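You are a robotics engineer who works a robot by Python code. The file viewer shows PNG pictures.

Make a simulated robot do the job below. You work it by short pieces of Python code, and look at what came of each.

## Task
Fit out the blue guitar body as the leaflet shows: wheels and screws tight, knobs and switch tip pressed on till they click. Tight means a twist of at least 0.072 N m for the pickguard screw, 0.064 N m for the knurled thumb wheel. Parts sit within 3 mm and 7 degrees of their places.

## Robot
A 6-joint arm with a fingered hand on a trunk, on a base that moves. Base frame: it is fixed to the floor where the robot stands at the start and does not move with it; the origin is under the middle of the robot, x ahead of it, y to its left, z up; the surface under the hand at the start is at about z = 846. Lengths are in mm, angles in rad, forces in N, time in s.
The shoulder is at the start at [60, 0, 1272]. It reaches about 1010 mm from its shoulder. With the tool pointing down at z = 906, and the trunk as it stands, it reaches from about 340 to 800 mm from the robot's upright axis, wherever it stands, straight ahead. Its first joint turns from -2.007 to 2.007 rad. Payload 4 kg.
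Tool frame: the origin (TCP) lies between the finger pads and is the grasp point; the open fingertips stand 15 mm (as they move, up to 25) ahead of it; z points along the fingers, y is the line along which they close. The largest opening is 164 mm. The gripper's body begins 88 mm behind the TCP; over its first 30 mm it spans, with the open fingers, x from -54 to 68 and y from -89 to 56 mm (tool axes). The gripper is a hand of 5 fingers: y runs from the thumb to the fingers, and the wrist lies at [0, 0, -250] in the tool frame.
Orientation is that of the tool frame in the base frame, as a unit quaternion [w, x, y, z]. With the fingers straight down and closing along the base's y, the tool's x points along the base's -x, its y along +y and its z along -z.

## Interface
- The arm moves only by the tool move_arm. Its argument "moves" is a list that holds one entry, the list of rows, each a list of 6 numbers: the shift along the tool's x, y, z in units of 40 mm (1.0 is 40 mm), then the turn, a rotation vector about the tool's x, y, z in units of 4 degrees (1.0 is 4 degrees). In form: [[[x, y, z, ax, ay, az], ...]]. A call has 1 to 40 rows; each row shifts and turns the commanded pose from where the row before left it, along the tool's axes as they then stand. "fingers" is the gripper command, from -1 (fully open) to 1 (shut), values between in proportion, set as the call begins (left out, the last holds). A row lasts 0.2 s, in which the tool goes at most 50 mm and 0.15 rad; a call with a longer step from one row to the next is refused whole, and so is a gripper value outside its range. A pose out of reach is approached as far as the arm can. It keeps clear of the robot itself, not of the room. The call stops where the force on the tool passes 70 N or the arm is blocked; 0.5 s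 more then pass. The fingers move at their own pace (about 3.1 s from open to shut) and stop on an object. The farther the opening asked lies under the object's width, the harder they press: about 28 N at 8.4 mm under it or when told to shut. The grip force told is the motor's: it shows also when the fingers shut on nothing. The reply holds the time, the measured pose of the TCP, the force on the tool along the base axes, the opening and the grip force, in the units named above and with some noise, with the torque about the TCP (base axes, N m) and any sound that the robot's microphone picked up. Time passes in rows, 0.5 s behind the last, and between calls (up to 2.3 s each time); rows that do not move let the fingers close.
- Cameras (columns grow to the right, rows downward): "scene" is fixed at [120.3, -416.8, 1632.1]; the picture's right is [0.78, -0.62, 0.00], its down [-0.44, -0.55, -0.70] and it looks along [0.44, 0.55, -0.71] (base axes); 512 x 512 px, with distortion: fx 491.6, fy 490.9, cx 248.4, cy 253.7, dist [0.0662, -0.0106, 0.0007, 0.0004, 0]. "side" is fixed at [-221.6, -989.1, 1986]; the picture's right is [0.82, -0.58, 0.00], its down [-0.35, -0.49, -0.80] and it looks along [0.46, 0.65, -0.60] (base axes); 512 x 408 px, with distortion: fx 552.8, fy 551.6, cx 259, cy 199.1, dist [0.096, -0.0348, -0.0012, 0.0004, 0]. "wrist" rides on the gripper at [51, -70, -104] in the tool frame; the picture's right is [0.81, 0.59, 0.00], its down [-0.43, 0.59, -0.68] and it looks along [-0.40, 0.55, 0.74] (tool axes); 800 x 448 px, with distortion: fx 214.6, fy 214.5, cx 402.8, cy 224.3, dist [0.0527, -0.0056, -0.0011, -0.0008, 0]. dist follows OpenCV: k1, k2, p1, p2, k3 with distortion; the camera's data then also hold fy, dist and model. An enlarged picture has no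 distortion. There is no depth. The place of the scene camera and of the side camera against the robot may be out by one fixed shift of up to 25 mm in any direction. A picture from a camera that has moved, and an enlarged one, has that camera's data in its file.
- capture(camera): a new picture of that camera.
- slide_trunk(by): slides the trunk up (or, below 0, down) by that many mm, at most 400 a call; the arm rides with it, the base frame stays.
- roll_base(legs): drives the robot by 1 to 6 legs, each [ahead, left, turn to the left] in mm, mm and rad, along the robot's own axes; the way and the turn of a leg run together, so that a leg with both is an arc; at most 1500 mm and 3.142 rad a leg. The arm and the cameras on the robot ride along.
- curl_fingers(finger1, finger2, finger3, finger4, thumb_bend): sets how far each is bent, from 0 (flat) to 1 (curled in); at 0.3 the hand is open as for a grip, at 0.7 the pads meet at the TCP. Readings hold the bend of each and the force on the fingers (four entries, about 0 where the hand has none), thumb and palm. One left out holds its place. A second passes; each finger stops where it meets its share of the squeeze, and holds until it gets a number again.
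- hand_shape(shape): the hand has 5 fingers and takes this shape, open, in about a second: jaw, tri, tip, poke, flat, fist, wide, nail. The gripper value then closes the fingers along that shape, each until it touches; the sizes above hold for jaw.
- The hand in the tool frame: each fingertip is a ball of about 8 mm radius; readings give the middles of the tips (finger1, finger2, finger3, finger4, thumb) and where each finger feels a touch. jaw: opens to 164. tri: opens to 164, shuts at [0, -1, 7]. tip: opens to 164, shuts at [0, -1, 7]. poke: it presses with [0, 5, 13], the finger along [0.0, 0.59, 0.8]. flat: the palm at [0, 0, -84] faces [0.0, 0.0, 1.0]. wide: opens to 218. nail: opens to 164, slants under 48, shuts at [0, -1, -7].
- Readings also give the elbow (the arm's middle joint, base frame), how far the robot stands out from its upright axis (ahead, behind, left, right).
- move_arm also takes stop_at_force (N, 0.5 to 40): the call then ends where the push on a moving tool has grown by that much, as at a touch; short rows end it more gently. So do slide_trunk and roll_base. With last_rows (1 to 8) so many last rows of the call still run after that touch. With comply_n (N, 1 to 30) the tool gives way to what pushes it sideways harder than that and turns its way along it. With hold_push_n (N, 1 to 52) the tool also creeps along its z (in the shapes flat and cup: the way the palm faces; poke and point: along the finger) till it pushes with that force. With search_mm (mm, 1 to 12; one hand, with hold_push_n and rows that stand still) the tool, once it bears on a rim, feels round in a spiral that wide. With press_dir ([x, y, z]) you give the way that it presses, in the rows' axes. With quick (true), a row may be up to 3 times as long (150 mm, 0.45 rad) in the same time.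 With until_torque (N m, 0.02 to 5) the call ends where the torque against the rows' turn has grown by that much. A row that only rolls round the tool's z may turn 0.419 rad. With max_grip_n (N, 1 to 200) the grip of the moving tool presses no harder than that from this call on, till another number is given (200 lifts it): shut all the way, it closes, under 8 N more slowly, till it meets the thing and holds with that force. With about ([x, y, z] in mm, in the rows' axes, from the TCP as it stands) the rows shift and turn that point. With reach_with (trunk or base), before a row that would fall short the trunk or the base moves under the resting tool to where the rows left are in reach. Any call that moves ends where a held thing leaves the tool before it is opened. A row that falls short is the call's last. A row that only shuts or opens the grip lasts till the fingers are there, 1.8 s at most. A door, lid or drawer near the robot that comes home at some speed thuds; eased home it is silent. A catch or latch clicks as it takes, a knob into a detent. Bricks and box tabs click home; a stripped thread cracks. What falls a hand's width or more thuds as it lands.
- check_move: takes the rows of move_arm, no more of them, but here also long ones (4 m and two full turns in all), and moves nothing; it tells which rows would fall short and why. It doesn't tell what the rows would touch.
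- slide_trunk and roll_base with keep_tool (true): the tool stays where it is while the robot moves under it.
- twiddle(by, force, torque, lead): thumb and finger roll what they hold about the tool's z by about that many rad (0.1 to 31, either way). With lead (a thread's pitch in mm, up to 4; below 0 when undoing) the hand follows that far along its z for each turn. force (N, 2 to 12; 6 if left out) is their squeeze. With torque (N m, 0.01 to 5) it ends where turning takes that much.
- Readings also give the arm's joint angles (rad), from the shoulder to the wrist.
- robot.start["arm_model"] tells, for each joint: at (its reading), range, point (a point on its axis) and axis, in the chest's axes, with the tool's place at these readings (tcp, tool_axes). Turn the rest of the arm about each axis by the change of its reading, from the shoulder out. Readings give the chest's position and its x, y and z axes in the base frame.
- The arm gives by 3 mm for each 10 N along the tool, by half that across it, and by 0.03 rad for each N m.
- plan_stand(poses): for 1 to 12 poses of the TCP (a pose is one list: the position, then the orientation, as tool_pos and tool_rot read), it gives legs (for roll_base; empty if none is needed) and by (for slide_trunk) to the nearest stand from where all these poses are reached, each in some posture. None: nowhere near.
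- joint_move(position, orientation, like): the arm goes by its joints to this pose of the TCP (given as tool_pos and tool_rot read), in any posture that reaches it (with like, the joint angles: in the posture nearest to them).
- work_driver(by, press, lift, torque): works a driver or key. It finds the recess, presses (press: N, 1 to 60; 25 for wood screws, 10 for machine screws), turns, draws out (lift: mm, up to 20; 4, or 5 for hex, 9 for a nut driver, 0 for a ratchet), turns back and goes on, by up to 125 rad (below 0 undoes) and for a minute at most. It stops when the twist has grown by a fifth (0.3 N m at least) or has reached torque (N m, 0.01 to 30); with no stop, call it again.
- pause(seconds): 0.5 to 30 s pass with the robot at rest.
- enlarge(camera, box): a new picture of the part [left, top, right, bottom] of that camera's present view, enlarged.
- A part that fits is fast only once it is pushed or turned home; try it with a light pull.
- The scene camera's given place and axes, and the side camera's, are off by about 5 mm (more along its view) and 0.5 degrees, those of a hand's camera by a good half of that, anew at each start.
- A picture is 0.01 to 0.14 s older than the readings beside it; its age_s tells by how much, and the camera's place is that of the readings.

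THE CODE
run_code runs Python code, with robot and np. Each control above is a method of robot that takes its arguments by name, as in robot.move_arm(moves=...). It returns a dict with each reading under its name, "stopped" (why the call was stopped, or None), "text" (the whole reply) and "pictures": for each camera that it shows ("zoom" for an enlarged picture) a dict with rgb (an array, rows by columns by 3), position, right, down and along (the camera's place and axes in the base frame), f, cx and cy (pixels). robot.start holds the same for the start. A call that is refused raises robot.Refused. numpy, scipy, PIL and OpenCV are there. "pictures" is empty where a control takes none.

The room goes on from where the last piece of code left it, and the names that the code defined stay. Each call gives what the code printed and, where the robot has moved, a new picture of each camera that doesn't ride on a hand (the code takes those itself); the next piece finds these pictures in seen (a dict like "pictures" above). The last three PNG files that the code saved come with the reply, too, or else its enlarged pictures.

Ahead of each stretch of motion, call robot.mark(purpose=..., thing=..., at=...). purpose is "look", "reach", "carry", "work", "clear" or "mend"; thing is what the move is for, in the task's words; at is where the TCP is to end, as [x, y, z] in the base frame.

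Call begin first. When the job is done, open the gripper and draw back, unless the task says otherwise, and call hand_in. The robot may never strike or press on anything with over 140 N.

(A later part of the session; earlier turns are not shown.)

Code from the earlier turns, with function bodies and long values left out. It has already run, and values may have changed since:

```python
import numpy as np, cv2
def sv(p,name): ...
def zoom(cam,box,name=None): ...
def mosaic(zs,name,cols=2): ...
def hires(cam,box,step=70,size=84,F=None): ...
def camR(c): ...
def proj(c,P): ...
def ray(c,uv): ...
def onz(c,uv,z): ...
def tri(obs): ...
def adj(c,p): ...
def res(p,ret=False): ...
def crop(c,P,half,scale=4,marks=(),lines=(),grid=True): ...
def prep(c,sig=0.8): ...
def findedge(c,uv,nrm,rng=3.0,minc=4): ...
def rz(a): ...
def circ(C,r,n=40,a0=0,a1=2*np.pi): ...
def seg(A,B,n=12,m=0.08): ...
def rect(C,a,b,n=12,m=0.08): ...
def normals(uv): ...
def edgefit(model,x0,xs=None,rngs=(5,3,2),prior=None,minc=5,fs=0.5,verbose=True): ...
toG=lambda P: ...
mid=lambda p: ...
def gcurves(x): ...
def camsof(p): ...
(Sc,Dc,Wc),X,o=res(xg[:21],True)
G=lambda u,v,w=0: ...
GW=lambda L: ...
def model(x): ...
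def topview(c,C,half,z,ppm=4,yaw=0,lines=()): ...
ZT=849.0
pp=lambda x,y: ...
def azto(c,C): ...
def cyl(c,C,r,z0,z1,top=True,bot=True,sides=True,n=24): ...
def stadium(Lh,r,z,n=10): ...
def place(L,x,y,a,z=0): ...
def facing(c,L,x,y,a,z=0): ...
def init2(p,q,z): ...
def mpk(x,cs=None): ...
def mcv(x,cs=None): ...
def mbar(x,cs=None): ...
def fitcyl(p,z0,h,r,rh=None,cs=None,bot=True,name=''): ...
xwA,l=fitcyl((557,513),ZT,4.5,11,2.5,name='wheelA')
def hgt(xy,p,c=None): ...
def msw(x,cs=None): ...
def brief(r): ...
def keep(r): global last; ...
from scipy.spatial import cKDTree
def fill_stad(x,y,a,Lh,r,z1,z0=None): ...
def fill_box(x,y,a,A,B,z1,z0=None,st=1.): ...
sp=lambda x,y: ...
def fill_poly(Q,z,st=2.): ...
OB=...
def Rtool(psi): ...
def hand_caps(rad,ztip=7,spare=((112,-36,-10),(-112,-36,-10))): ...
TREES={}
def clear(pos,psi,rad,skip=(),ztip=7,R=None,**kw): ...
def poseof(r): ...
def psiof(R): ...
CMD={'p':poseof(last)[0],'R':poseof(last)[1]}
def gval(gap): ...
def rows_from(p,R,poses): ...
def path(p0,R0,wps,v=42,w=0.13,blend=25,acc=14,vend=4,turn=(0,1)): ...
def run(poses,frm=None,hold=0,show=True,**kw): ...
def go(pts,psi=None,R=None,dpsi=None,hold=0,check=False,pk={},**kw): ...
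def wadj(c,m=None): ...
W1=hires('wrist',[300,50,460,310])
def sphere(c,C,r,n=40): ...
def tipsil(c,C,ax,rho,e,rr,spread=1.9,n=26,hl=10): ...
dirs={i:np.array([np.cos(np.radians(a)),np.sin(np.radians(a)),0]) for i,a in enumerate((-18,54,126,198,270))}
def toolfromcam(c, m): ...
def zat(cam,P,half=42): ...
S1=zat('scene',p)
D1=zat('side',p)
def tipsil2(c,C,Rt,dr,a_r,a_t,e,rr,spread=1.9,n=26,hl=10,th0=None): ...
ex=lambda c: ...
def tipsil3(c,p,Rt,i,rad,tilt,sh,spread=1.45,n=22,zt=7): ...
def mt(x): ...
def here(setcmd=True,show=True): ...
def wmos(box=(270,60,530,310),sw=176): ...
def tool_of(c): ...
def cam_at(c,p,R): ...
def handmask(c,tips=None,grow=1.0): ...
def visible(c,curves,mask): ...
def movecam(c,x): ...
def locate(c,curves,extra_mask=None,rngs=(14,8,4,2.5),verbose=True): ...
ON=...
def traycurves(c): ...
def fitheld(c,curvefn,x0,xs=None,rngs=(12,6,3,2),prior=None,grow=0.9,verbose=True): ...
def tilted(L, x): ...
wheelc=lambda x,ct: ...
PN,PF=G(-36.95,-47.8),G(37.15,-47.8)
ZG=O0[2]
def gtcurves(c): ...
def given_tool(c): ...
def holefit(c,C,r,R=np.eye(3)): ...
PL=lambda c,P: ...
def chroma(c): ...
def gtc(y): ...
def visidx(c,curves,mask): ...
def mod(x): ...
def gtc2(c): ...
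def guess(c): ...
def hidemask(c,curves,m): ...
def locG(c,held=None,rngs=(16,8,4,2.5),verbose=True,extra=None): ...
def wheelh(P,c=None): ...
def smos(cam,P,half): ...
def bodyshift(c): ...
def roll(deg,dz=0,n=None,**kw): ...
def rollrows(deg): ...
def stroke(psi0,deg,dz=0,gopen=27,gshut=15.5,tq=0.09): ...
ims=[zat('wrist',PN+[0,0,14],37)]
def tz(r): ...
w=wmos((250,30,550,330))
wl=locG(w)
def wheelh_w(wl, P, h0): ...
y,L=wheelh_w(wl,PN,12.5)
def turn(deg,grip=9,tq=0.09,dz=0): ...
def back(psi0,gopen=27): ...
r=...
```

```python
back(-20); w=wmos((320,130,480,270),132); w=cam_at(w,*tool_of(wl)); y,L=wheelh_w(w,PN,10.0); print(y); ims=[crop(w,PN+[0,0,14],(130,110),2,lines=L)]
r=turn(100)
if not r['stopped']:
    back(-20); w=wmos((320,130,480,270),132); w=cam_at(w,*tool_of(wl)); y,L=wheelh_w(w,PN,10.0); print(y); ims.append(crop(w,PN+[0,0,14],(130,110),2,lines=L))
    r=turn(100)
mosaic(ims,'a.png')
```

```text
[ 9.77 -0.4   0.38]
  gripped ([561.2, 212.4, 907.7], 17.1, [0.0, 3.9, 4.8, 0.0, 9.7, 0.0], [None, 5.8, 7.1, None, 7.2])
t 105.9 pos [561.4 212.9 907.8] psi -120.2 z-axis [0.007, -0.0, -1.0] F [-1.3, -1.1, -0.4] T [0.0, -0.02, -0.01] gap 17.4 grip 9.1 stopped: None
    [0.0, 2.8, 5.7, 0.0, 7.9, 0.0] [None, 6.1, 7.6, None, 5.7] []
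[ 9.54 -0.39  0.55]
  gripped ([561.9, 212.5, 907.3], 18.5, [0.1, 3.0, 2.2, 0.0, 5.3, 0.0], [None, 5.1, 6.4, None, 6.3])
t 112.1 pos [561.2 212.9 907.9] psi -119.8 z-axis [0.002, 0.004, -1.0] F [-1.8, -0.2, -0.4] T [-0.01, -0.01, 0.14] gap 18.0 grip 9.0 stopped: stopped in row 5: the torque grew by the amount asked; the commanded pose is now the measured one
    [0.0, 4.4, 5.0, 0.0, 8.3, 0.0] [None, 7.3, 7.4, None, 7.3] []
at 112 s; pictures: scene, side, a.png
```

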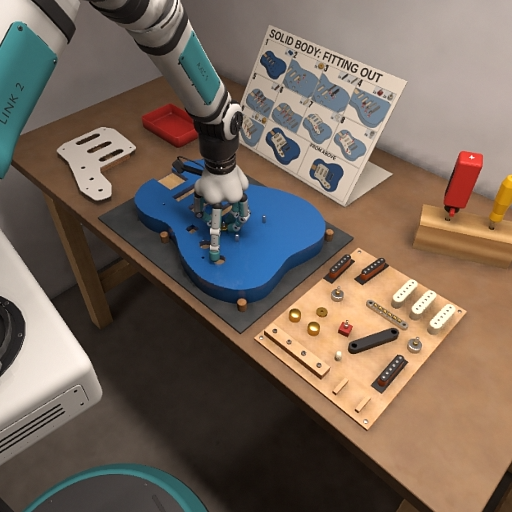

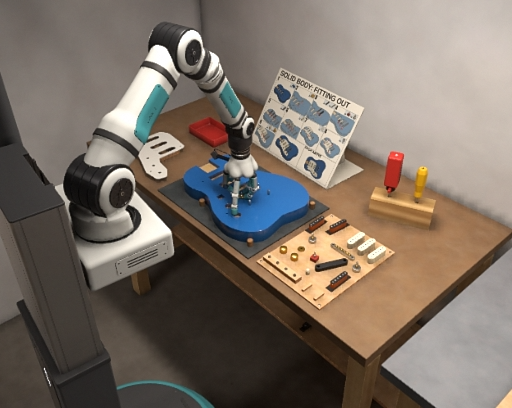

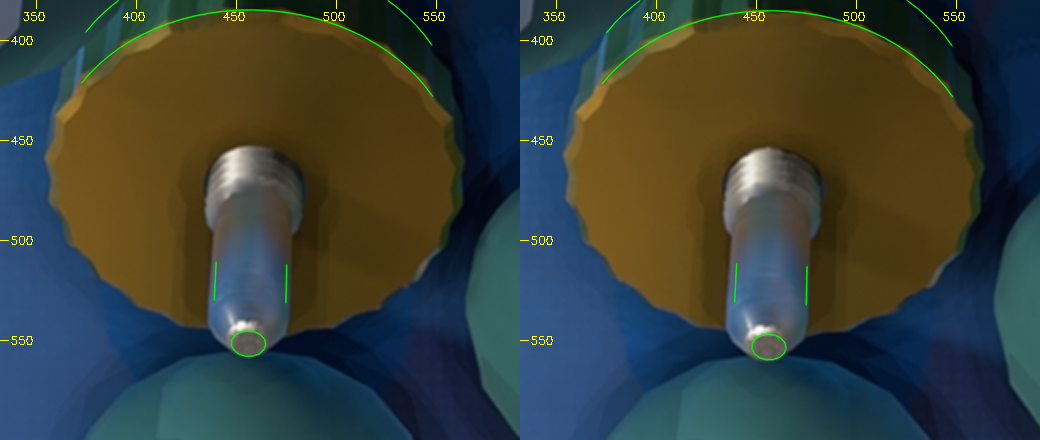

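```python
OB['wheelN']=fill_stad(*PN[:2],0,0,11,ZG+11.5)
def hand_pts(rad,zt,tilt,sparez=None,Ld=22):
    P=[];S=[]
    for i in(1,2,4):
        d=dirs[i]; T=d*rad+[0,0,zt]; J=T+d*Ld*np.sin(tilt)-np.array([0,0,Ld*np.cos(tilt)]); M=d*(rad*0.35+50)+[0,0,min(-40,J[2]-28)]; K=d*55+[0,0,-90]
        P+=list(np.linspace(T,J,6))+list(np.linspace(J,M,6))+list(np.linspace(M,K,4))
    sz=zt-2 if sparez is None else sparez
    for i in(0,3):
        d=dirs[i]
        for r_,z in((118,-11),(113,-6.5),(107,-2),(100,2.5),(94,5)):
            if z<=max(sz,-11)+0.1: S+=list(np.linspace(d*r_+[0,0,z],d*55+[0,0,-90],10))
        if sz<5: S+=[d*94+[0,0,sz]]
    return np.array(P),np.array(S)
def clear(pos,psi,H,skip=(),R=None,rr=9):
    R=Rtool(psi) if R is None else R; out=[]
    for Hh in H:
        Hw=Hh@R.T+pos; best=(99,'')
        for nme,P in OB.items():
            if nme in skip: continue
            if nme not in TREES or TREES[nme][0] is not P: TREES[nme]=(P,cKDTree(P))
            best=min(best,(round(float(TREES[nme][1].query(Hw,distance_upper_bound=60)[0].min()-rr),1),nme))
        out.append(best)
    return out
H=hand_pts(24,-3,1.2)
for psi in range(-250,80,6):
    c=clear([*xwA[:2],ZT+5],psi,H,['wheelA'])
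    if min(c)[0]>-3: print(psi,c)
```

```text
-184 [(0.1, 'knob2'), (-0.1, 'strip')]
-94 [(-0.9, 'pot1'), (-0.4, 'tip')]
at 112 s; pictures: none, as the robot has not moved
```

```python
# joint caps seen at the first hover (gap 31.6): wrist mosaic W1, scene S1, side D1
w1=wadj(W1); p1,R1=tool_of(w1)
def inplane(c,uv,p,R,i,off):
    t=np.cross([0,0,1],dirs[i]); n=R@t; o=p+n*off*np.sign((c['position']-p)@n); d=ray(c,uv); P=c['position']+d*((o-c['position'])@n)/(d@n); q=R.T@(P-p); return np.array([q@dirs[i],q[2]])
print('thumb distal',inplane(w1,(376,755),p1,R1,4,8),inplane(S1,(383,328),p1,R1,4,8),inplane(D1,(318,226),p1,R1,4,8))
print('thumb mid',inplane(w1,(50,750),p1,R1,4,10),inplane(D1,(359,205),p1,R1,4,10))
print('f2 distal',inplane(S1,(124,261),p1,R1,1,8),inplane(D1,(173,191),p1,R1,1,8),'mid',inplane(S1,(80,194),p1,R1,1,9),inplane(D1,(143,139),p1,R1,1,9))
H=hand_pts(22.5,7,0.9)
for psi in range(-250,80,6):
    c=clear([*xwA[:2],ZT+15],psi,H,['wheelA'],rr=8)
    if min(c)[0]>-2: print(psi,c)
```

```text
thumb distal [ 35.33 -13.41] [ 36.56 -15.47] [ 36.46 -15.71]
thumb mid [ 55.48 -43.13] [ 57.38 -44.05]
f2 distal [39.18 -9.86] [ 38.91 -10.84] mid [ 53.95 -43.11] [ 53.14 -42.13]
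-250 [(-1.4, 'pot1'), (2.6, 'body')]
-244 [(0.3, 'pot1'), (-0.5, 'body')]
-190 [(-1.6, 'knob2'), (-0.6, 'pick2')]
at 112 s; pictures: none, as the robot has not moved
```

```python
robot.mark(purpose='clear',thing='thumb wheel on the near post',at=[*PN[:2],950])
CMD['p'],CMD['R']=np.r_[PN[:2],911.0],poseof(last)[1]
r=run([],hold=1,fingers=gval(34),max_grip_n=200,show=False)
robot.mark(purpose='reach',thing='thumb wheel lying flat on the tray',at=[*xwA[:2],ZT+5])
p=CMD['p']
r=go([p+[0,0,50],[590,-20,965],[*xwA[:2],935]],-186,pk=dict(blend=40,turn=(0.12,0.95)))
r=keep(robot.hand_shape(shape='nail')); print(r['fingertips'],r['bend'])
r=go([[*xwA[:2],905]],-186,fingers=gval(32),hold=9,pk=dict(v=8)); print(r['text'])
w=wmos((250,30,550,330)); w=guess(w); wl=locate(w,traycurves(w)); p,R=tool_of(wl)
tips=np.array(last['fingertips'])@R.T+p
s_=zat('scene',p+[0,0,10],55); d_=zat('side',p+[0,0,10],42)
sv(crop(wl,np.array(wl['rgb'].shape[1::-1])/2,np.array(wl['rgb'].shape[1::-1])//2,0.7,lines=wl['V']+[sphere(wl,t,8) for t in tips[[1,2,4]]]),'a.png')
mosaic([crop(c,np.array(c['rgb'].shape[1::-1])/2,np.array(c['rgb'].shape[1::-1])//2,1.3,lines=[sphere(c,t,8) for t in tips]) for c in(s_,d_)],'b.png')
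```

```text
t 116.9 pos [593.5 -56.  931.2] psi 173.7 z-axis [-0.004, -0.002, -1.0] F [0.5, -1.3, 1.4] T [0.02, -0.01, 0.03] gap 34.2 grip 0.0 stopped: None
[[112.9, -37.2, -10.9], [51.7, 71.3, 7.1], [-51.6, 70.0, 6.7], [-111.1, -36.7, -8.3], [0.9, -88.1, 7.1]] [0.0, 0.31, 0.31, 0.0, 0.32]
t 121.0 pos [592.8 -57.3 902.3] psi 173.7 z-axis [-0.004, -0.004, -1.0] F [0.0, 0.9, -0.5] T [-0.01, 0.0, 0.0] gap 34.2 grip 2.4 stopped: None
t: 121.0
tool_pos: [592.8, -57.3, 902.3]
tool_rot: [0.002, 0.998, -0.055, -0.002]
wrist_force: [0.0, 0.9, -0.5]
mean force: [-0.02, -0.25, -0.02]
wrist_torque: [-0.01, 0.0, 0.0]
finger_gap: 34.2
finger_force: 2.4
shape: nail
bend: [0.0, 0.7, 0.69, 0.0, 0.54]
finger forces: [0.1, 0.1, 0.0, 0.0, 0.0, 0.1]
fingertips: [[112.9, -37.2, -10.9], [13.0, 17.4, -8.0], [-13.4, 17.8, -7.8], [-110.1, -36.3, -8.5], [0.2, -26.9, -8.0]]
joint angles: [0.105, 0.845, 0.0, 1.742, -0.003, 0.555, 1.578]
elbow: [348.4, -30.6, 1476.3]
joints allow a turn about the tool's z of: [1.396, -4.538]
trunk travel left (down, up): [-800.0, 190.0]
robot x, y, heading: [2.3, -2.3, 0.001]
stands out: [723.0, 308.0, 308.0, 308.0]
chest position: [3.1, 1.1, 1272.1]
chest axes: [[1.0, 0.0, -0.0019], [0.0, 1.0, -0.0006], [0.0019, 0.0006, 1.0]]
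edgefit n 207 med|r| 1.05 inl 0.47
located [596.29 -58.21 902.48] psi 173.78 z-axis [0.0058, -0.0166] shift [ 0.52  1.42 -2.91] [-0.83 -0.63  0.02] minus reading [ 3.49 -0.91  0.18] minus cmd [ 0.2   1.1  -2.52]
at 121 s; pictures: scene, side, a.png, b.png
```

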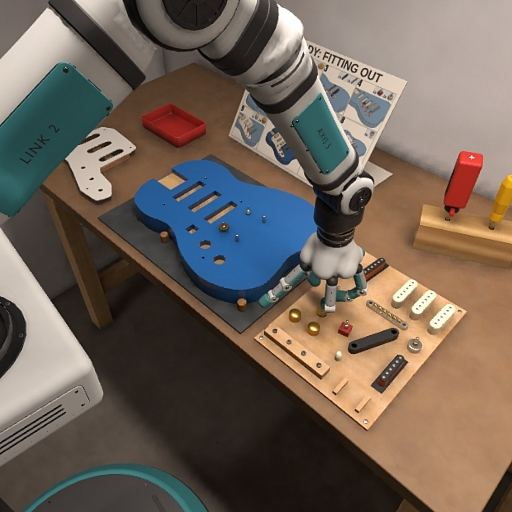

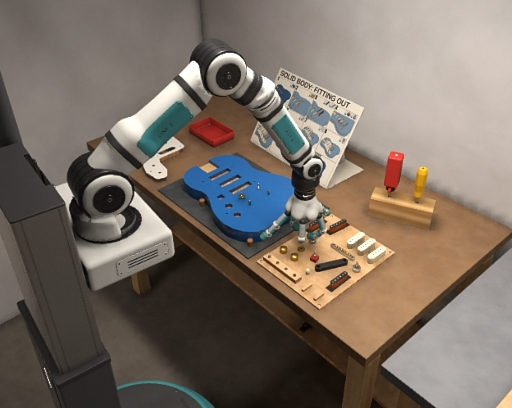

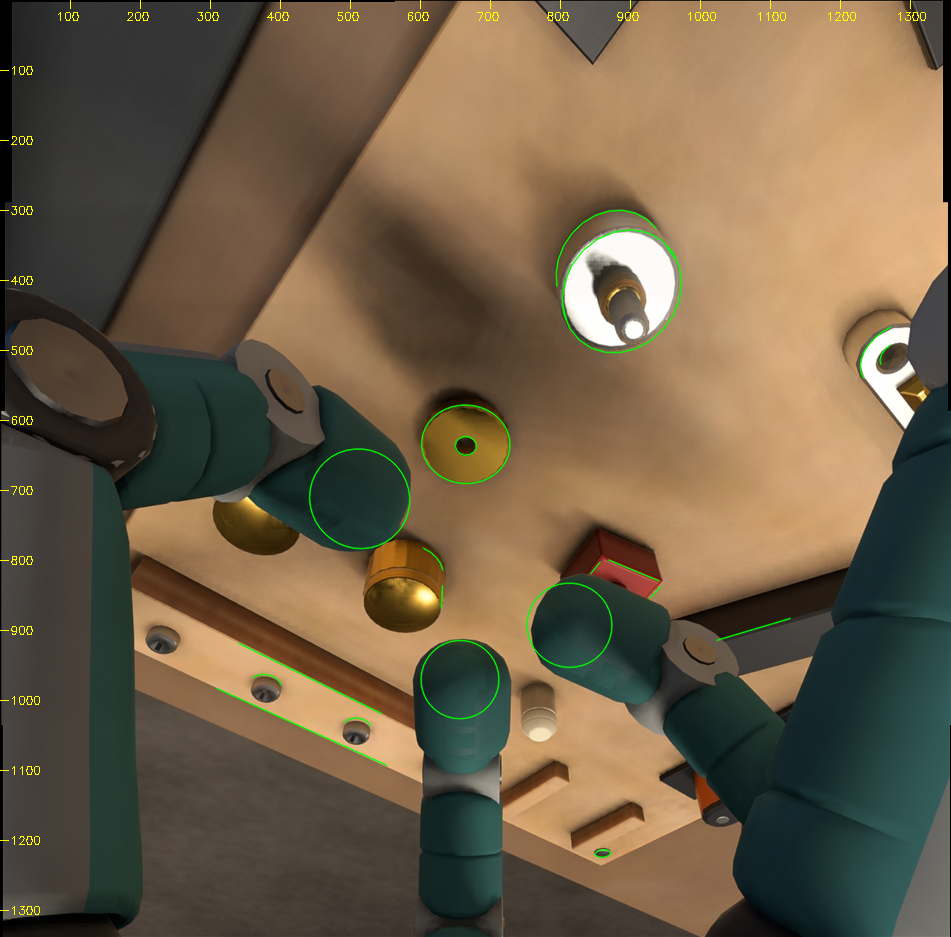

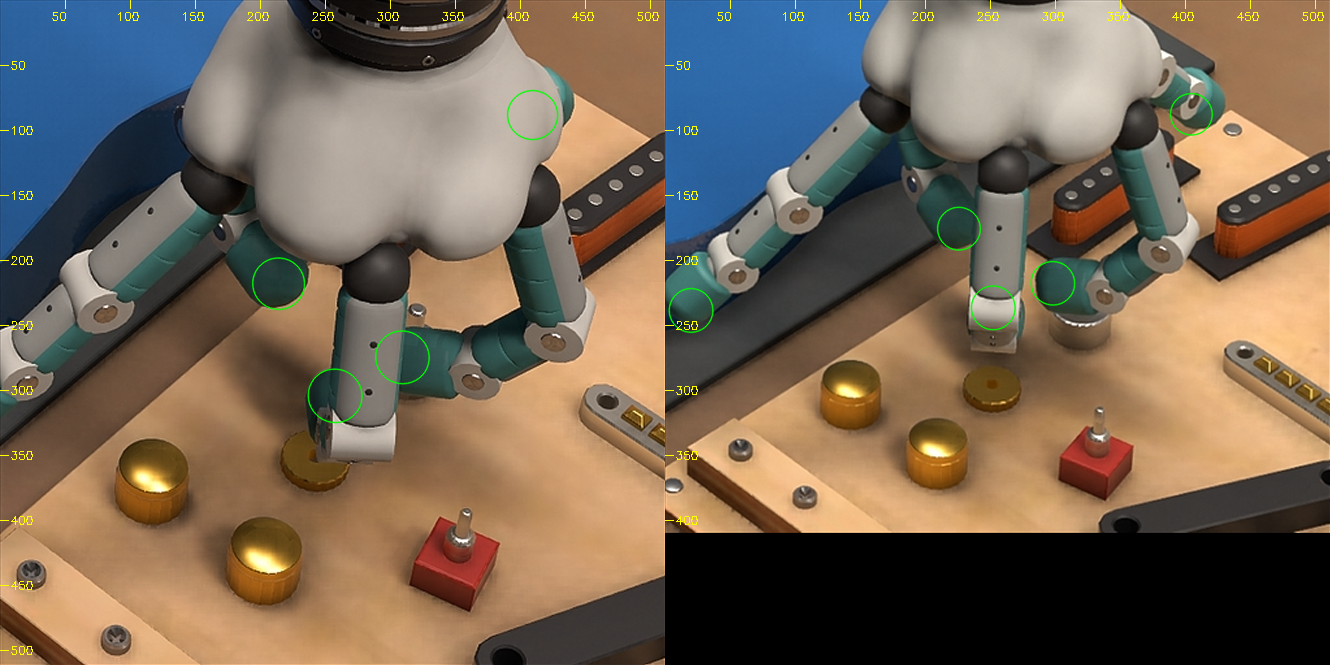

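```python
TS=[0.0]   # tray parts: shift along the scene camera's rays (mm upward at tray level)
def tfix(P,dz=None):
    dz=TS[0] if dz is None else dz; C=Sc['position']; return C+(np.asarray(P,float)-C)*(1-dz/(C[2]-ZT))
OFF=np.array([2.3,-2.9,3.3])
w=guess(w); V=visible(w,traycurves(w),handmask(w))
for tight in(0.003,0.0015):
    y=edgefit(lambda x:(lambda cc:[(cc,tfix(l,x[6])) for l in V])(movecam(w,x)),np.zeros(7),xs=[1,1,1,.005,.005,.005,1],rngs=(16,10,5,3),fs=1.0,prior=lambda x:np.r_[x[:3]/0.4,x[3:5]/tight*3,x[5]/0.005])
    wl=movecam(w,y); p,R=tool_of(wl); print(y[:3],np.degrees(y[3:6]),'tray dz',y[6],p,p-poseof(last)[0],'wheel',tfix([*xwA[:2],ZT+4.45],y[6]))
print('thumb distal',inplane(wl,(407,557),p,R,4,8),'mid',inplane(wl,(100,528),p,R,4,10),'f2 distal',inplane(wl,(998,930),p,R,1,8),inplane(s_,(364,294),p,R,1,8),'mid',inplane(s_,(425,263),p,R,1,9))
sv(crop(wl,np.array(wl['rgb'].shape[1::-1])/2,np.array(wl['rgb'].shape[1::-1])//2,0.7,lines=[tfix(l,y[6]) for l in V]),'a.png')
```

```text
edgefit n 193 med|r| 1.05 inl 0.46
[0.14 0.21 0.28] [-0.05 -0.03 -0.02] tray dz 2.37397883940054 [595.91 -59.72 906.27] [ 3.11 -2.42  3.97] wheel [594.61 -60.45 855.81]
edgefit n 191 med|r| 1.07 inl 0.47
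[0.16 0.21 0.29] [-0.01 -0.01 -0.03] tray dz 2.361183629502131 [595.93 -59.72 906.28] [ 3.13 -2.42  3.98] wheel [594.62 -60.44 855.8 ]
thumb distal [ 48.53 -15.21] mid [ 66.57 -45.  ] f2 distal [ 43.25 -15.4 ] [ 43.49 -13.29] mid [ 62.98 -41.4 ]
at 121 s; pictures: a.png
```

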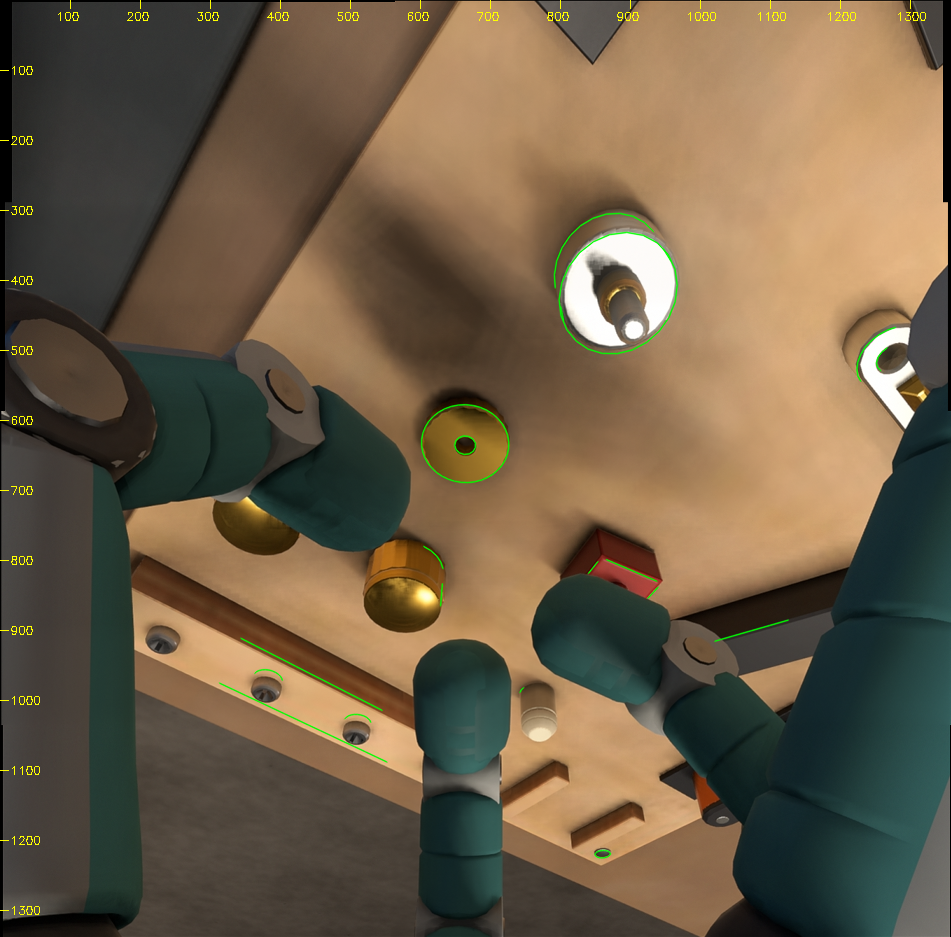

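```python
TS[0]=2.2
for n in list(OB):
    if n in('strip','restA','restB','wheelA','bridge','tail','switch','tip') or n[:3] in('pot','kno','pic','cov','scr'): OB[n]=tfix(OB[n])
OB['strip']=OB['strip']+[0,0,1.5]
ZTT=ZT+TS[0]
WA=np.array([594.65,-60.4]); psi=-184.5; tg=WA-(Rtool(psi)@[0,-2,0])[:2]; print(tg)
CMD['p'],CMD['R']=p,poseof(last)[1]
r=go([[*tg,885],[*tg,ZTT+5]],psi,pk=dict(v=14,blend=8,vend=5,turn=(0,0.5)),stop_at_force=3)
if not r['stopped']:
    r=run([(np.r_[tg,ZTT+z],Rtool(psi)) for z in(3.5,2,0.5,-1,-2.5)],stop_at_force=3)
print(r['fingertips'],r.get('touch'),r['finger forces'])
w=wmos((290,80,510,310)); s_=zat('scene',np.r_[tg,ZTT+10],55)
mosaic([crop(w,np.array(w['rgb'].shape[1::-1])/2,np.array(w['rgb'].shape[1::-1])//2,0.6),s_['rgb']],'a.png')
```

```text
[594.49 -62.39]
t 123.4 pos [592.9 -58.5 854.1] psi 175.4 z-axis [0.004, -0.0, -1.0] F [0.5, 0.0, -0.1] T [0.03, -0.04, -0.01] gap 31.9 grip 0.0 stopped: None
t 125.0 pos [591.1 -59.3 846.2] psi 175.3 z-axis [0.002, -0.0, -1.0] F [0.1, -0.4, 0.7] T [-0.01, 0.01, 0.0] gap 32.1 grip 0.0 stopped: stopped in row 5: the force on the tool changed by as much as was asked; the commanded pose now lies on the row's line, as far along as the tool got
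[[111.9, -36.3, -10.4], [14.4, 18.1, -7.8], [-13.8, 20.0, -7.0], [-112.8, -37.4, -9.7], [-0.7, -24.3, -8.3]] None [0.1, 0.1, 0.4, 0.1, 0.1, 0.1]
at 125 s; pictures: scene, side, a.png
```

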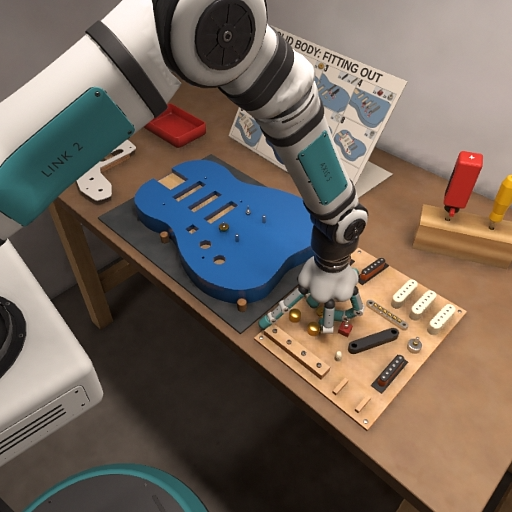

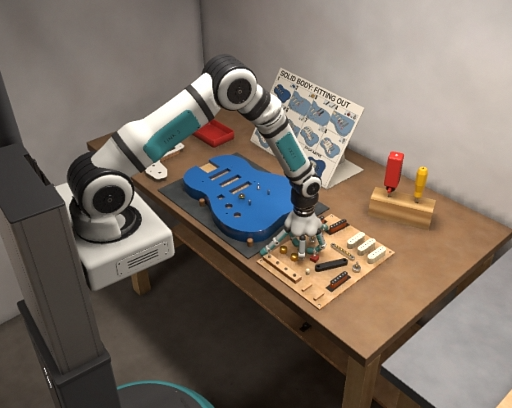

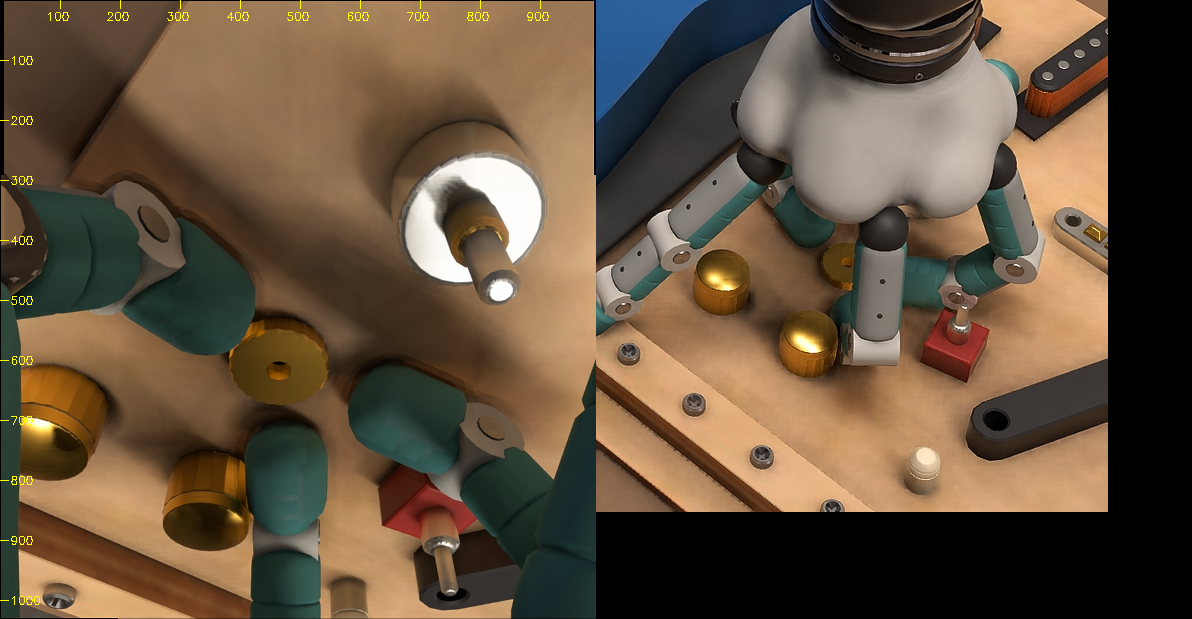

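```python
r=keep(robot.move_arm(moves=[[[0.]*6]*6],fingers=1,max_grip_n=5,hold_push_n=3)); brief(r); print(r['bend'],r['fingertips'],r.get('touch'),r['finger forces'])
w=wmos((320,110,490,290),150); sv(crop(w,np.array(w['rgb'].shape[1::-1])/2,np.array(w['rgb'].shape[1::-1])//2,0.8),'a.png')
```

```text
t 127.2 pos [593.  -57.8 848.5] psi 175.2 z-axis [0.01, 0.002, -1.0] F [0.6, 2.0, 4.7] T [0.14, -0.21, -0.15] gap 15.6 grip 5.4 stopped: None
[0.14, 0.72, 0.72, 0.12, 0.6] [[101.6, -33.5, -1.5], [8.9, 12.2, -7.5], [-9.6, 11.6, -7.5], [-105.2, -36.1, -4.3], [0.6, -15.6, -6.7]] [[101.9, -33.0, 3.8], [7.4, 8.9, -1.2], [-7.7, 5.7, -0.9], [-102.2, -30.2, -4.0], [1.7, -10.9, -1.0]] [3.3, 2.9, 1.6, 2.9, 4.2, 0.0]
at 127 s; pictures: scene, side, a.png
```

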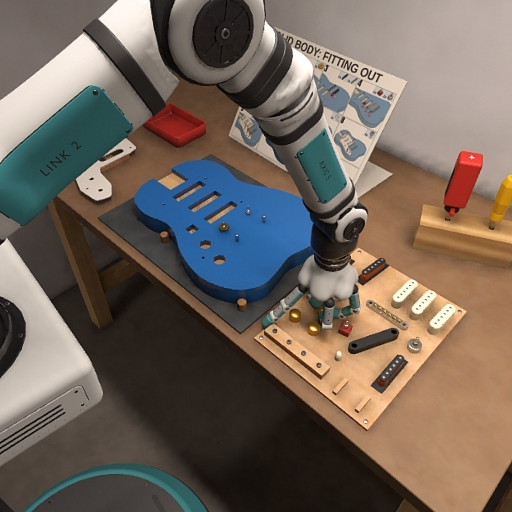

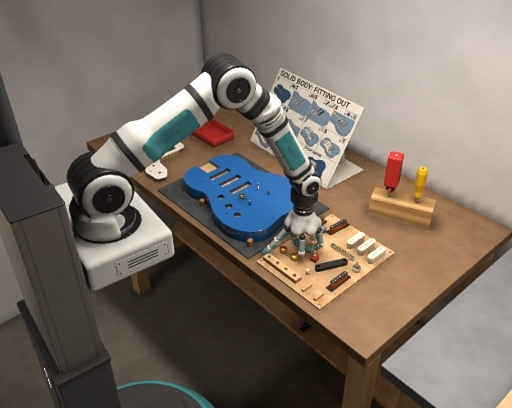

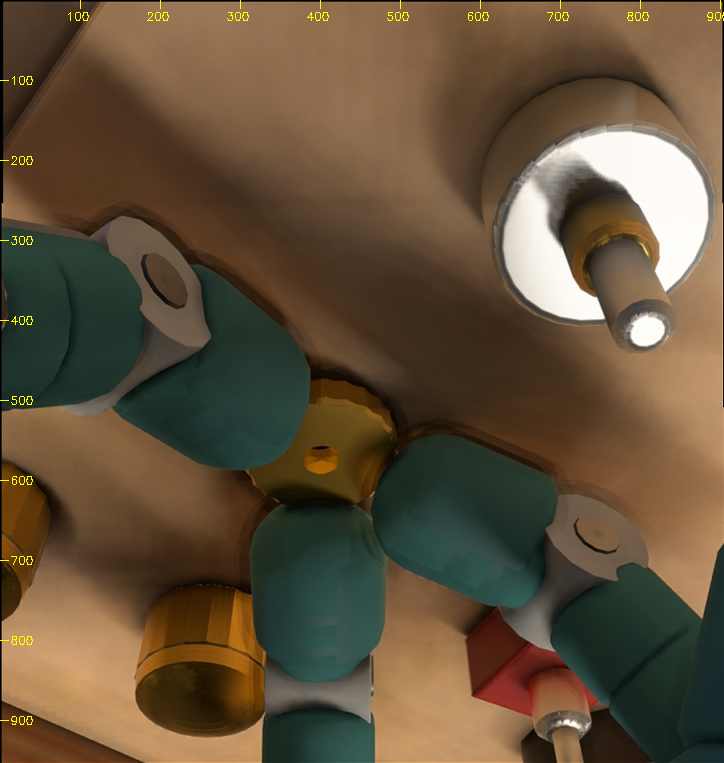

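```python
robot.mark(purpose='carry',thing='thumb wheel to the far bridge post',at=[*PF[:2],ZG+10])
pr,Rr=poseof(last); CMD['p'],CMD['R']=pr+OFF,Rr; q=CMD['p'].copy()
r=run([(q+[0,0,d],Rr) for d in(3,8,16,24,32,40)]); print(r['bend'],r['fingertips'],r.get('touch'),r['finger forces'])
w=wmos((320,110,490,290),150)
x,ct,Ls=fitheld(w,wheelc,[0,-1,-2,0,0],[1,1,1,.02,.02]); print('wheel top in tool',x[:3],np.degrees(x[3:]))
sv(crop(ct,x[:3],(300,220),1.4,lines=Ls),'a.png')
```

```text
t 128.9 pos [591.2 -59.4 887.3] psi 175.5 z-axis [-0.002, 0.002, -1.0] F [0.3, 0.3, -0.5] T [0.03, 0.03, 0.04] gap 15.6 grip 4.9 stopped: None
[0.18, 0.72, 0.72, 0.15, 0.6] [[98.0, -32.3, 1.4], [8.9, 12.2, -7.5], [-9.6, 11.6, -7.5], [-102.2, -34.8, -1.4], [0.6, -15.6, -6.7]] [None, [6.8, 8.2, -0.7], [-8.0, 6.3, -0.9], None, [1.9, -11.4, -0.7]] [0.0, 2.8, 1.6, 0.0, 4.1, 0.1]
edgefit n 27 med|r| 0.35 inl 0.70
wheel top in tool [ 1.3  -4.14 -7.49] [23.74 -0.52]
at 129 s; pictures: scene, side, a.png
```

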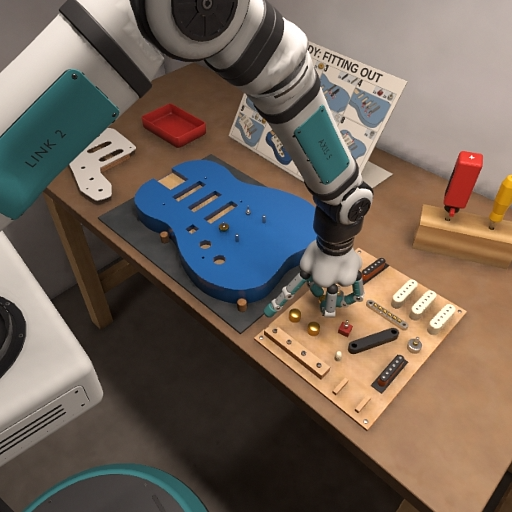

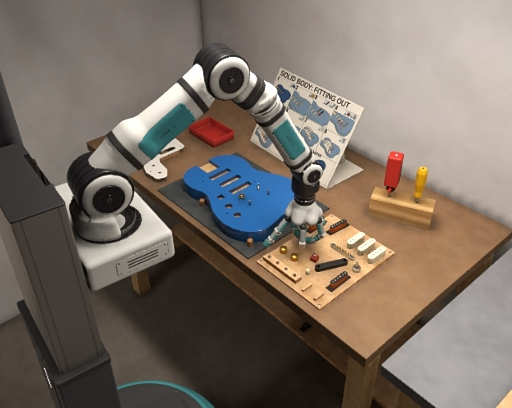

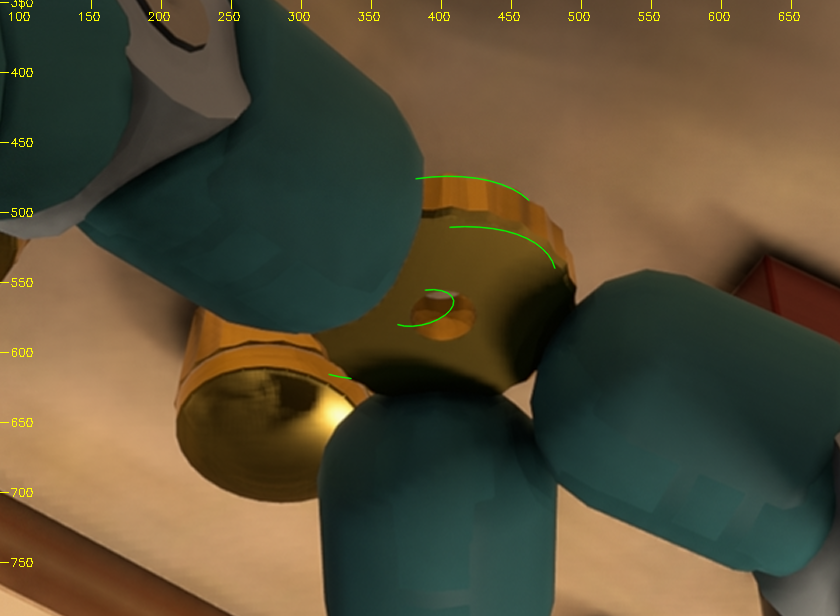

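```python
ON.discard('wheelA'); OB.pop('wheelA')
p=CMD['p']
r=go([p+[0,0,55],[PF[0]-5,PF[1]-50,955],[*PF[:2],931]],-88,dpsi=96.5,hold=2,pk=dict(blend=45,turn=(0.1,0.9),acc=10)); print(r['bend'],r['fingertips'],r.get('touch'),r['finger forces'])
w=wmos((250,30,550,330)); wl=locG(w); p,R=tool_of(wl)
s_=zat('scene',p); d_=zat('side',p)
mosaic([crop(wl,p,(120,120),2.2,lines=PL(wl,PF)),crop(s_,p-[0,0,12],66,4,lines=PL(s_,PF)),crop(d_,p-[0,0,12],53,5,lines=PL(d_,PF))],'a.png',3)
sv(crop(wl,np.array(wl['rgb'].shape[1::-1])/2,np.array(wl['rgb'].shape[1::-1])//2,0.55,lines=wl['V']),'b.png')
```

```text
t 133.0 pos [631.2 220.2 926.1] psi -87.6 z-axis [-0.007, 0.001, -1.0] F [0.3, -1.3, 0.1] T [-0.02, -0.04, 0.01] gap 15.5 grip 3.2 stopped: None
[0.12, 0.72, 0.72, 0.16, 0.6] [[104.8, -33.8, -4.1], [9.3, 12.8, -6.9], [-9.6, 11.6, -7.5], [-99.9, -31.8, 0.4], [0.6, -15.6, -6.7]] [None, [7.3, 9.1, -0.3], [-7.9, 5.6, -1.2], None, [1.7, -11.4, -0.6]] [0.0, 2.8, 0.9, 0.0, 3.7, 0.0]
edgefit n 71 med|r| 0.16 inl 0.96
located [632.61 217.34 930.87] psi -87.38 z-axis [-0.0072, 0.0001] shift [-0.37  0.    2.11] [-0.07  0.    0.11] minus reading [ 1.41 -2.86  4.77] minus cmd [-3.48 -0.31 -0.13]
at 133 s; pictures: scene, side, a.png, b.png
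```

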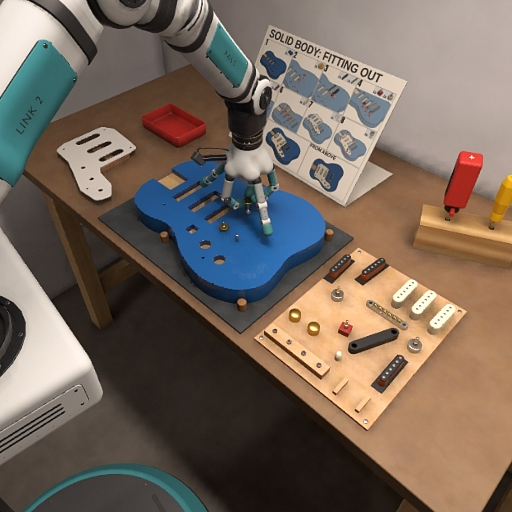

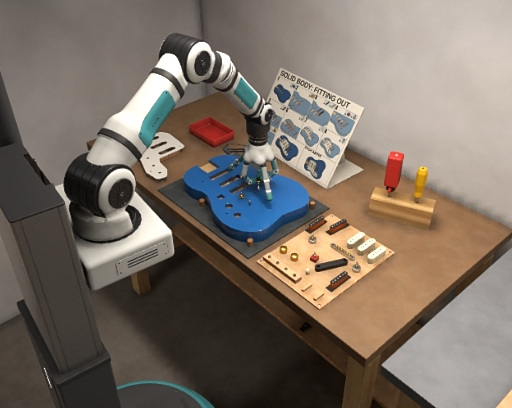

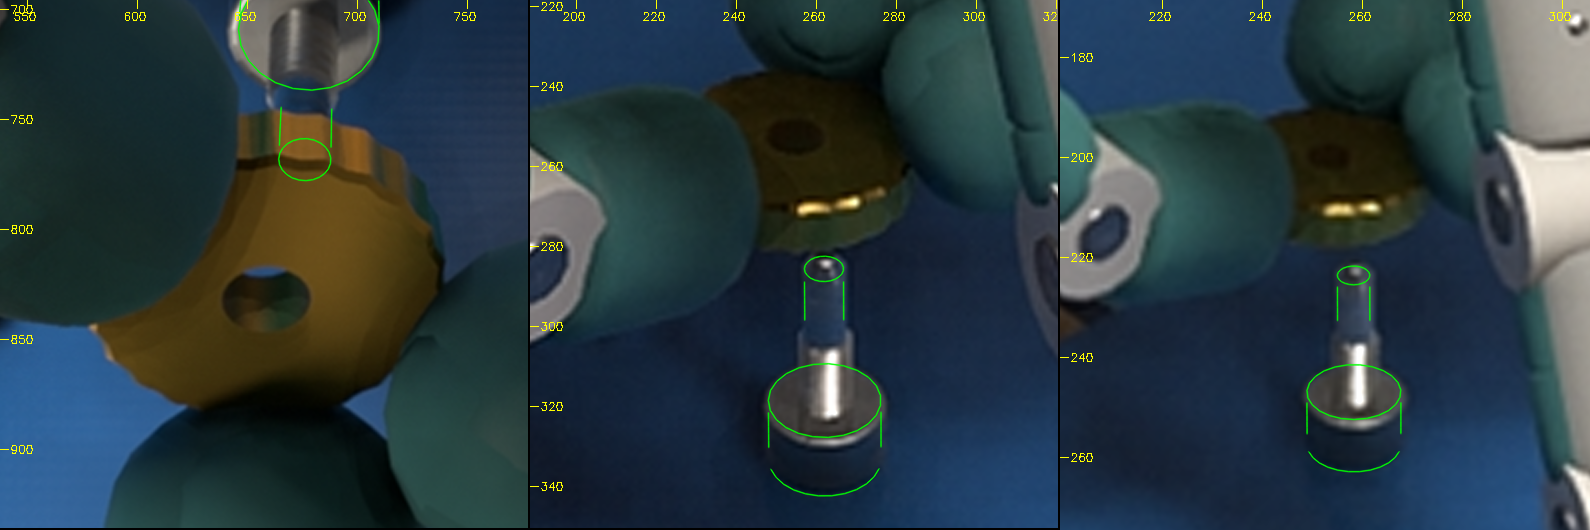

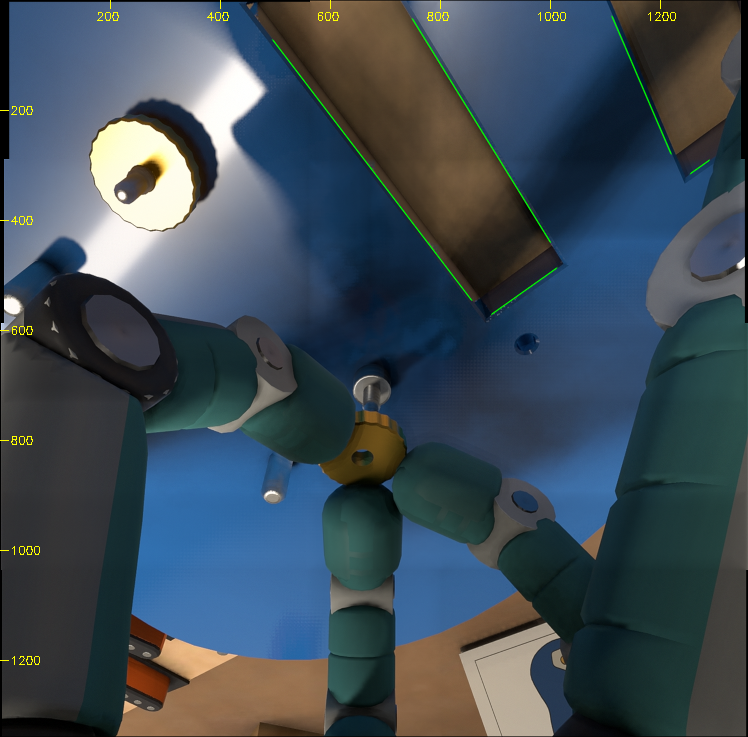

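```python
wl2=dict(wl); wl2['cx']=wl['cx']-2.0
oo=[(wl2,(658.5,831.5)),(s_,(254.6,252.3)),(d_,(253.4,199.9))]; Cw=tri(oo); print(Cw,[np.round(proj(c,Cw)-u,1) for c,u in oo],'post',PF,'in tool',R.T@(Cw-p))
def mw(x):
    out=[]
    for c,(a0,a1) in((wl2,(-0.1,0.9)),(s_,(-0.1,0.8)),(d_,(-0.1,0.8))):
        a=azto(c,Cw); a0,a1=((a-0.95,a+0.1) if c is wl2 else (a+a0,a+a1))
        out+=[(c,l) for l in tilted([circ([0,0,0],2.7,24),circ([0,0,-0.3],10.9,14,a0,a1),circ([0,0,-4.45],10.9,14,a0,a1)],x)]
    a=azto(wl2,Cw); out+=[(wl2,l) for l in tilted([circ([0,0,0],10.9,10,a+1.9,a+2.6)],x)]
    return out
xw=edgefit(mw,np.r_[Cw,0,0],xs=[1,1,1,.02,.02],rngs=(5,3,2)); print(xw[:3],np.degrees(xw[3:]))
Ls=mw(xw)
mosaic([crop(c,Cw,h,s,lines=[l for cc,l in Ls if cc is c]) for c,h,s in((wl2,110,2),(s_,44,5),(d_,36,6))],'a.png',3)
```

```text
[632.94 217.55 933.42] [array([-0.8, -2. ]), array([ 0.4, -0.1]), array([ 0.1, -0.4])] post [636.09 217.65 893.77] in tool [ 0.2   0.31 -2.56]
edgefit n 163 med|r| 0.46 inl 0.80
[633.28 217.49 933.35] [0.73 2.72]
at 133 s; pictures: a.png
```

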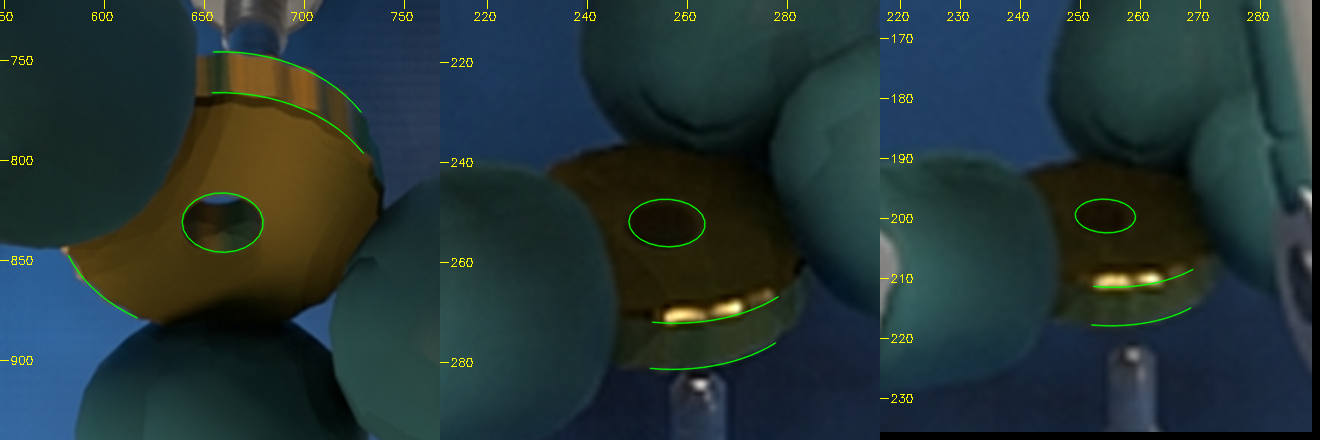

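```python
WT=R.T@(np.array([633.1,217.5,933.4])-p); print(WT)
def nudge(d,n=None,hold=0,**kw):
    """relative shift in base axes from the commanded pose"""
    d=np.asarray(d,float); n=n or max(1,int(np.ceil(np.linalg.norm(d)/8)))
    return run([(CMD['p']+d*(i+1)/n,CMD['R']) for i in range(n)],hold=hold,**kw)
CMD['p']=p.copy()
q=CMD['p'].copy(); r=run([(q+[2,0.1,-3],CMD['R']),(q+[3,0.15,-6.5],CMD['R']),(q+[3,0.15,-9],CMD['R'])])
w=wmos((250,30,550,330)); wl=locG(w); p,R=tool_of(wl); Cw=p+R@WT; s_=zat('scene',p); print('wheel',Cw,'post',PF)
Lw=[circ(Cw,2.7),circ(Cw,10.9)]
mosaic([crop(wl,p,(120,120),2.2,lines=PL(wl,PF)+Lw),crop(s_,p-[0,0,8],66,4,lines=PL(s_,PF)+Lw)],'a.png',2)
```

```text
[ 0.14  0.47 -2.54]
t 133.9 pos [634.  219.4 917. ] psi -87.6 z-axis [-0.007, 0.001, -1.0] F [-0.5, 0.2, -0.3] T [0.01, 0.01, 0.01] gap 15.5 grip 3.7 stopped: None
edgefit n 75 med|r| 0.29 inl 0.72
located [636.67 216.92 919.8 ] psi -87.40 z-axis [-0.0078, -0.0034] shift [1.08 0.39 0.26] [-0.3   0.04  0.11] minus reading [ 2.67 -2.48  2.8 ] minus cmd [ 1.06 -0.57 -2.07]
wheel [637.16 217.09 922.33] post [636.09 217.65 893.77]
at 134 s; pictures: scene, side, a.png
```

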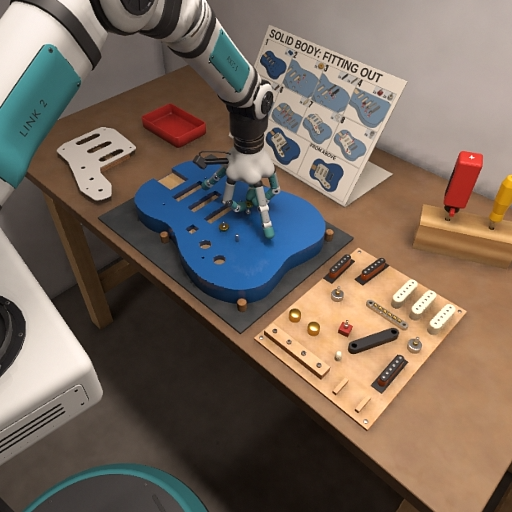

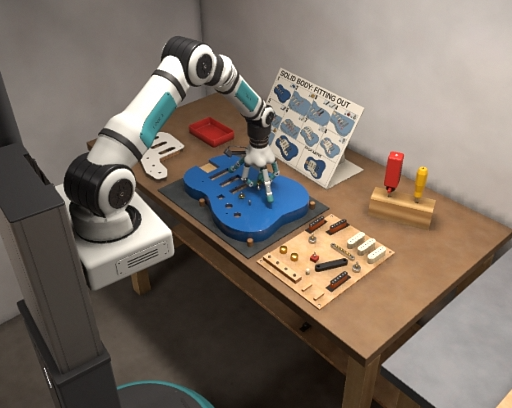

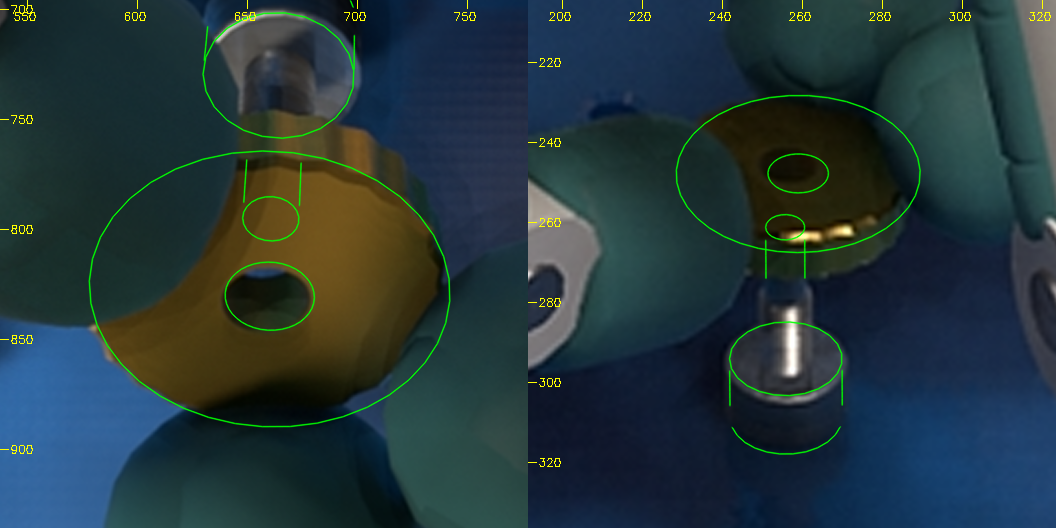

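```python
q=CMD['p'].copy()+[-0.2,0.15,0]; R0_=CMD['R']
r=run([(q+[0,0,-d],R0_) for d in(1.5,3,5,7.5,10,12.5,14.5,16,17)],stop_at_force=2); print(r['bend'],r['fingertips'],r.get('touch'),r['finger forces'])
w=zat('wrist',PF+[0,0,14],45); s_=zat('scene',PF+[0,0,12])
mosaic([w['rgb'],crop(s_,PF+[0,0,12],56,4,lines=[circ(PF+[0,0,13.8],10.9)])],'a.png',2)
```

```text
t 136.1 pos [633.7 220.6 902.9] psi -87.6 z-axis [-0.007, 0.001, -1.0] F [-1.0, -0.2, -2.0] T [-0.01, 0.0, 0.02] gap 15.3 grip 3.7 stopped: stopped in row 8: the force on the tool changed by as much as was asked; the commanded pose now lies on the row's line, as far along as the tool got
[0.12, 0.72, 0.72, 0.15, 0.6] [[104.8, -33.8, -4.1], [9.1, 12.3, -7.0], [-9.6, 11.6, -7.5], [-102.3, -32.7, -0.8], [0.6, -15.6, -6.7]] [None, [5.9, 9.6, -0.2], [-3.4, 9.5, -0.9], None, [2.8, -11.1, -0.2]] [0.0, 1.7, 0.8, 0.0, 3.2, 0.1]
at 136 s; pictures: scene, side, a.png
```

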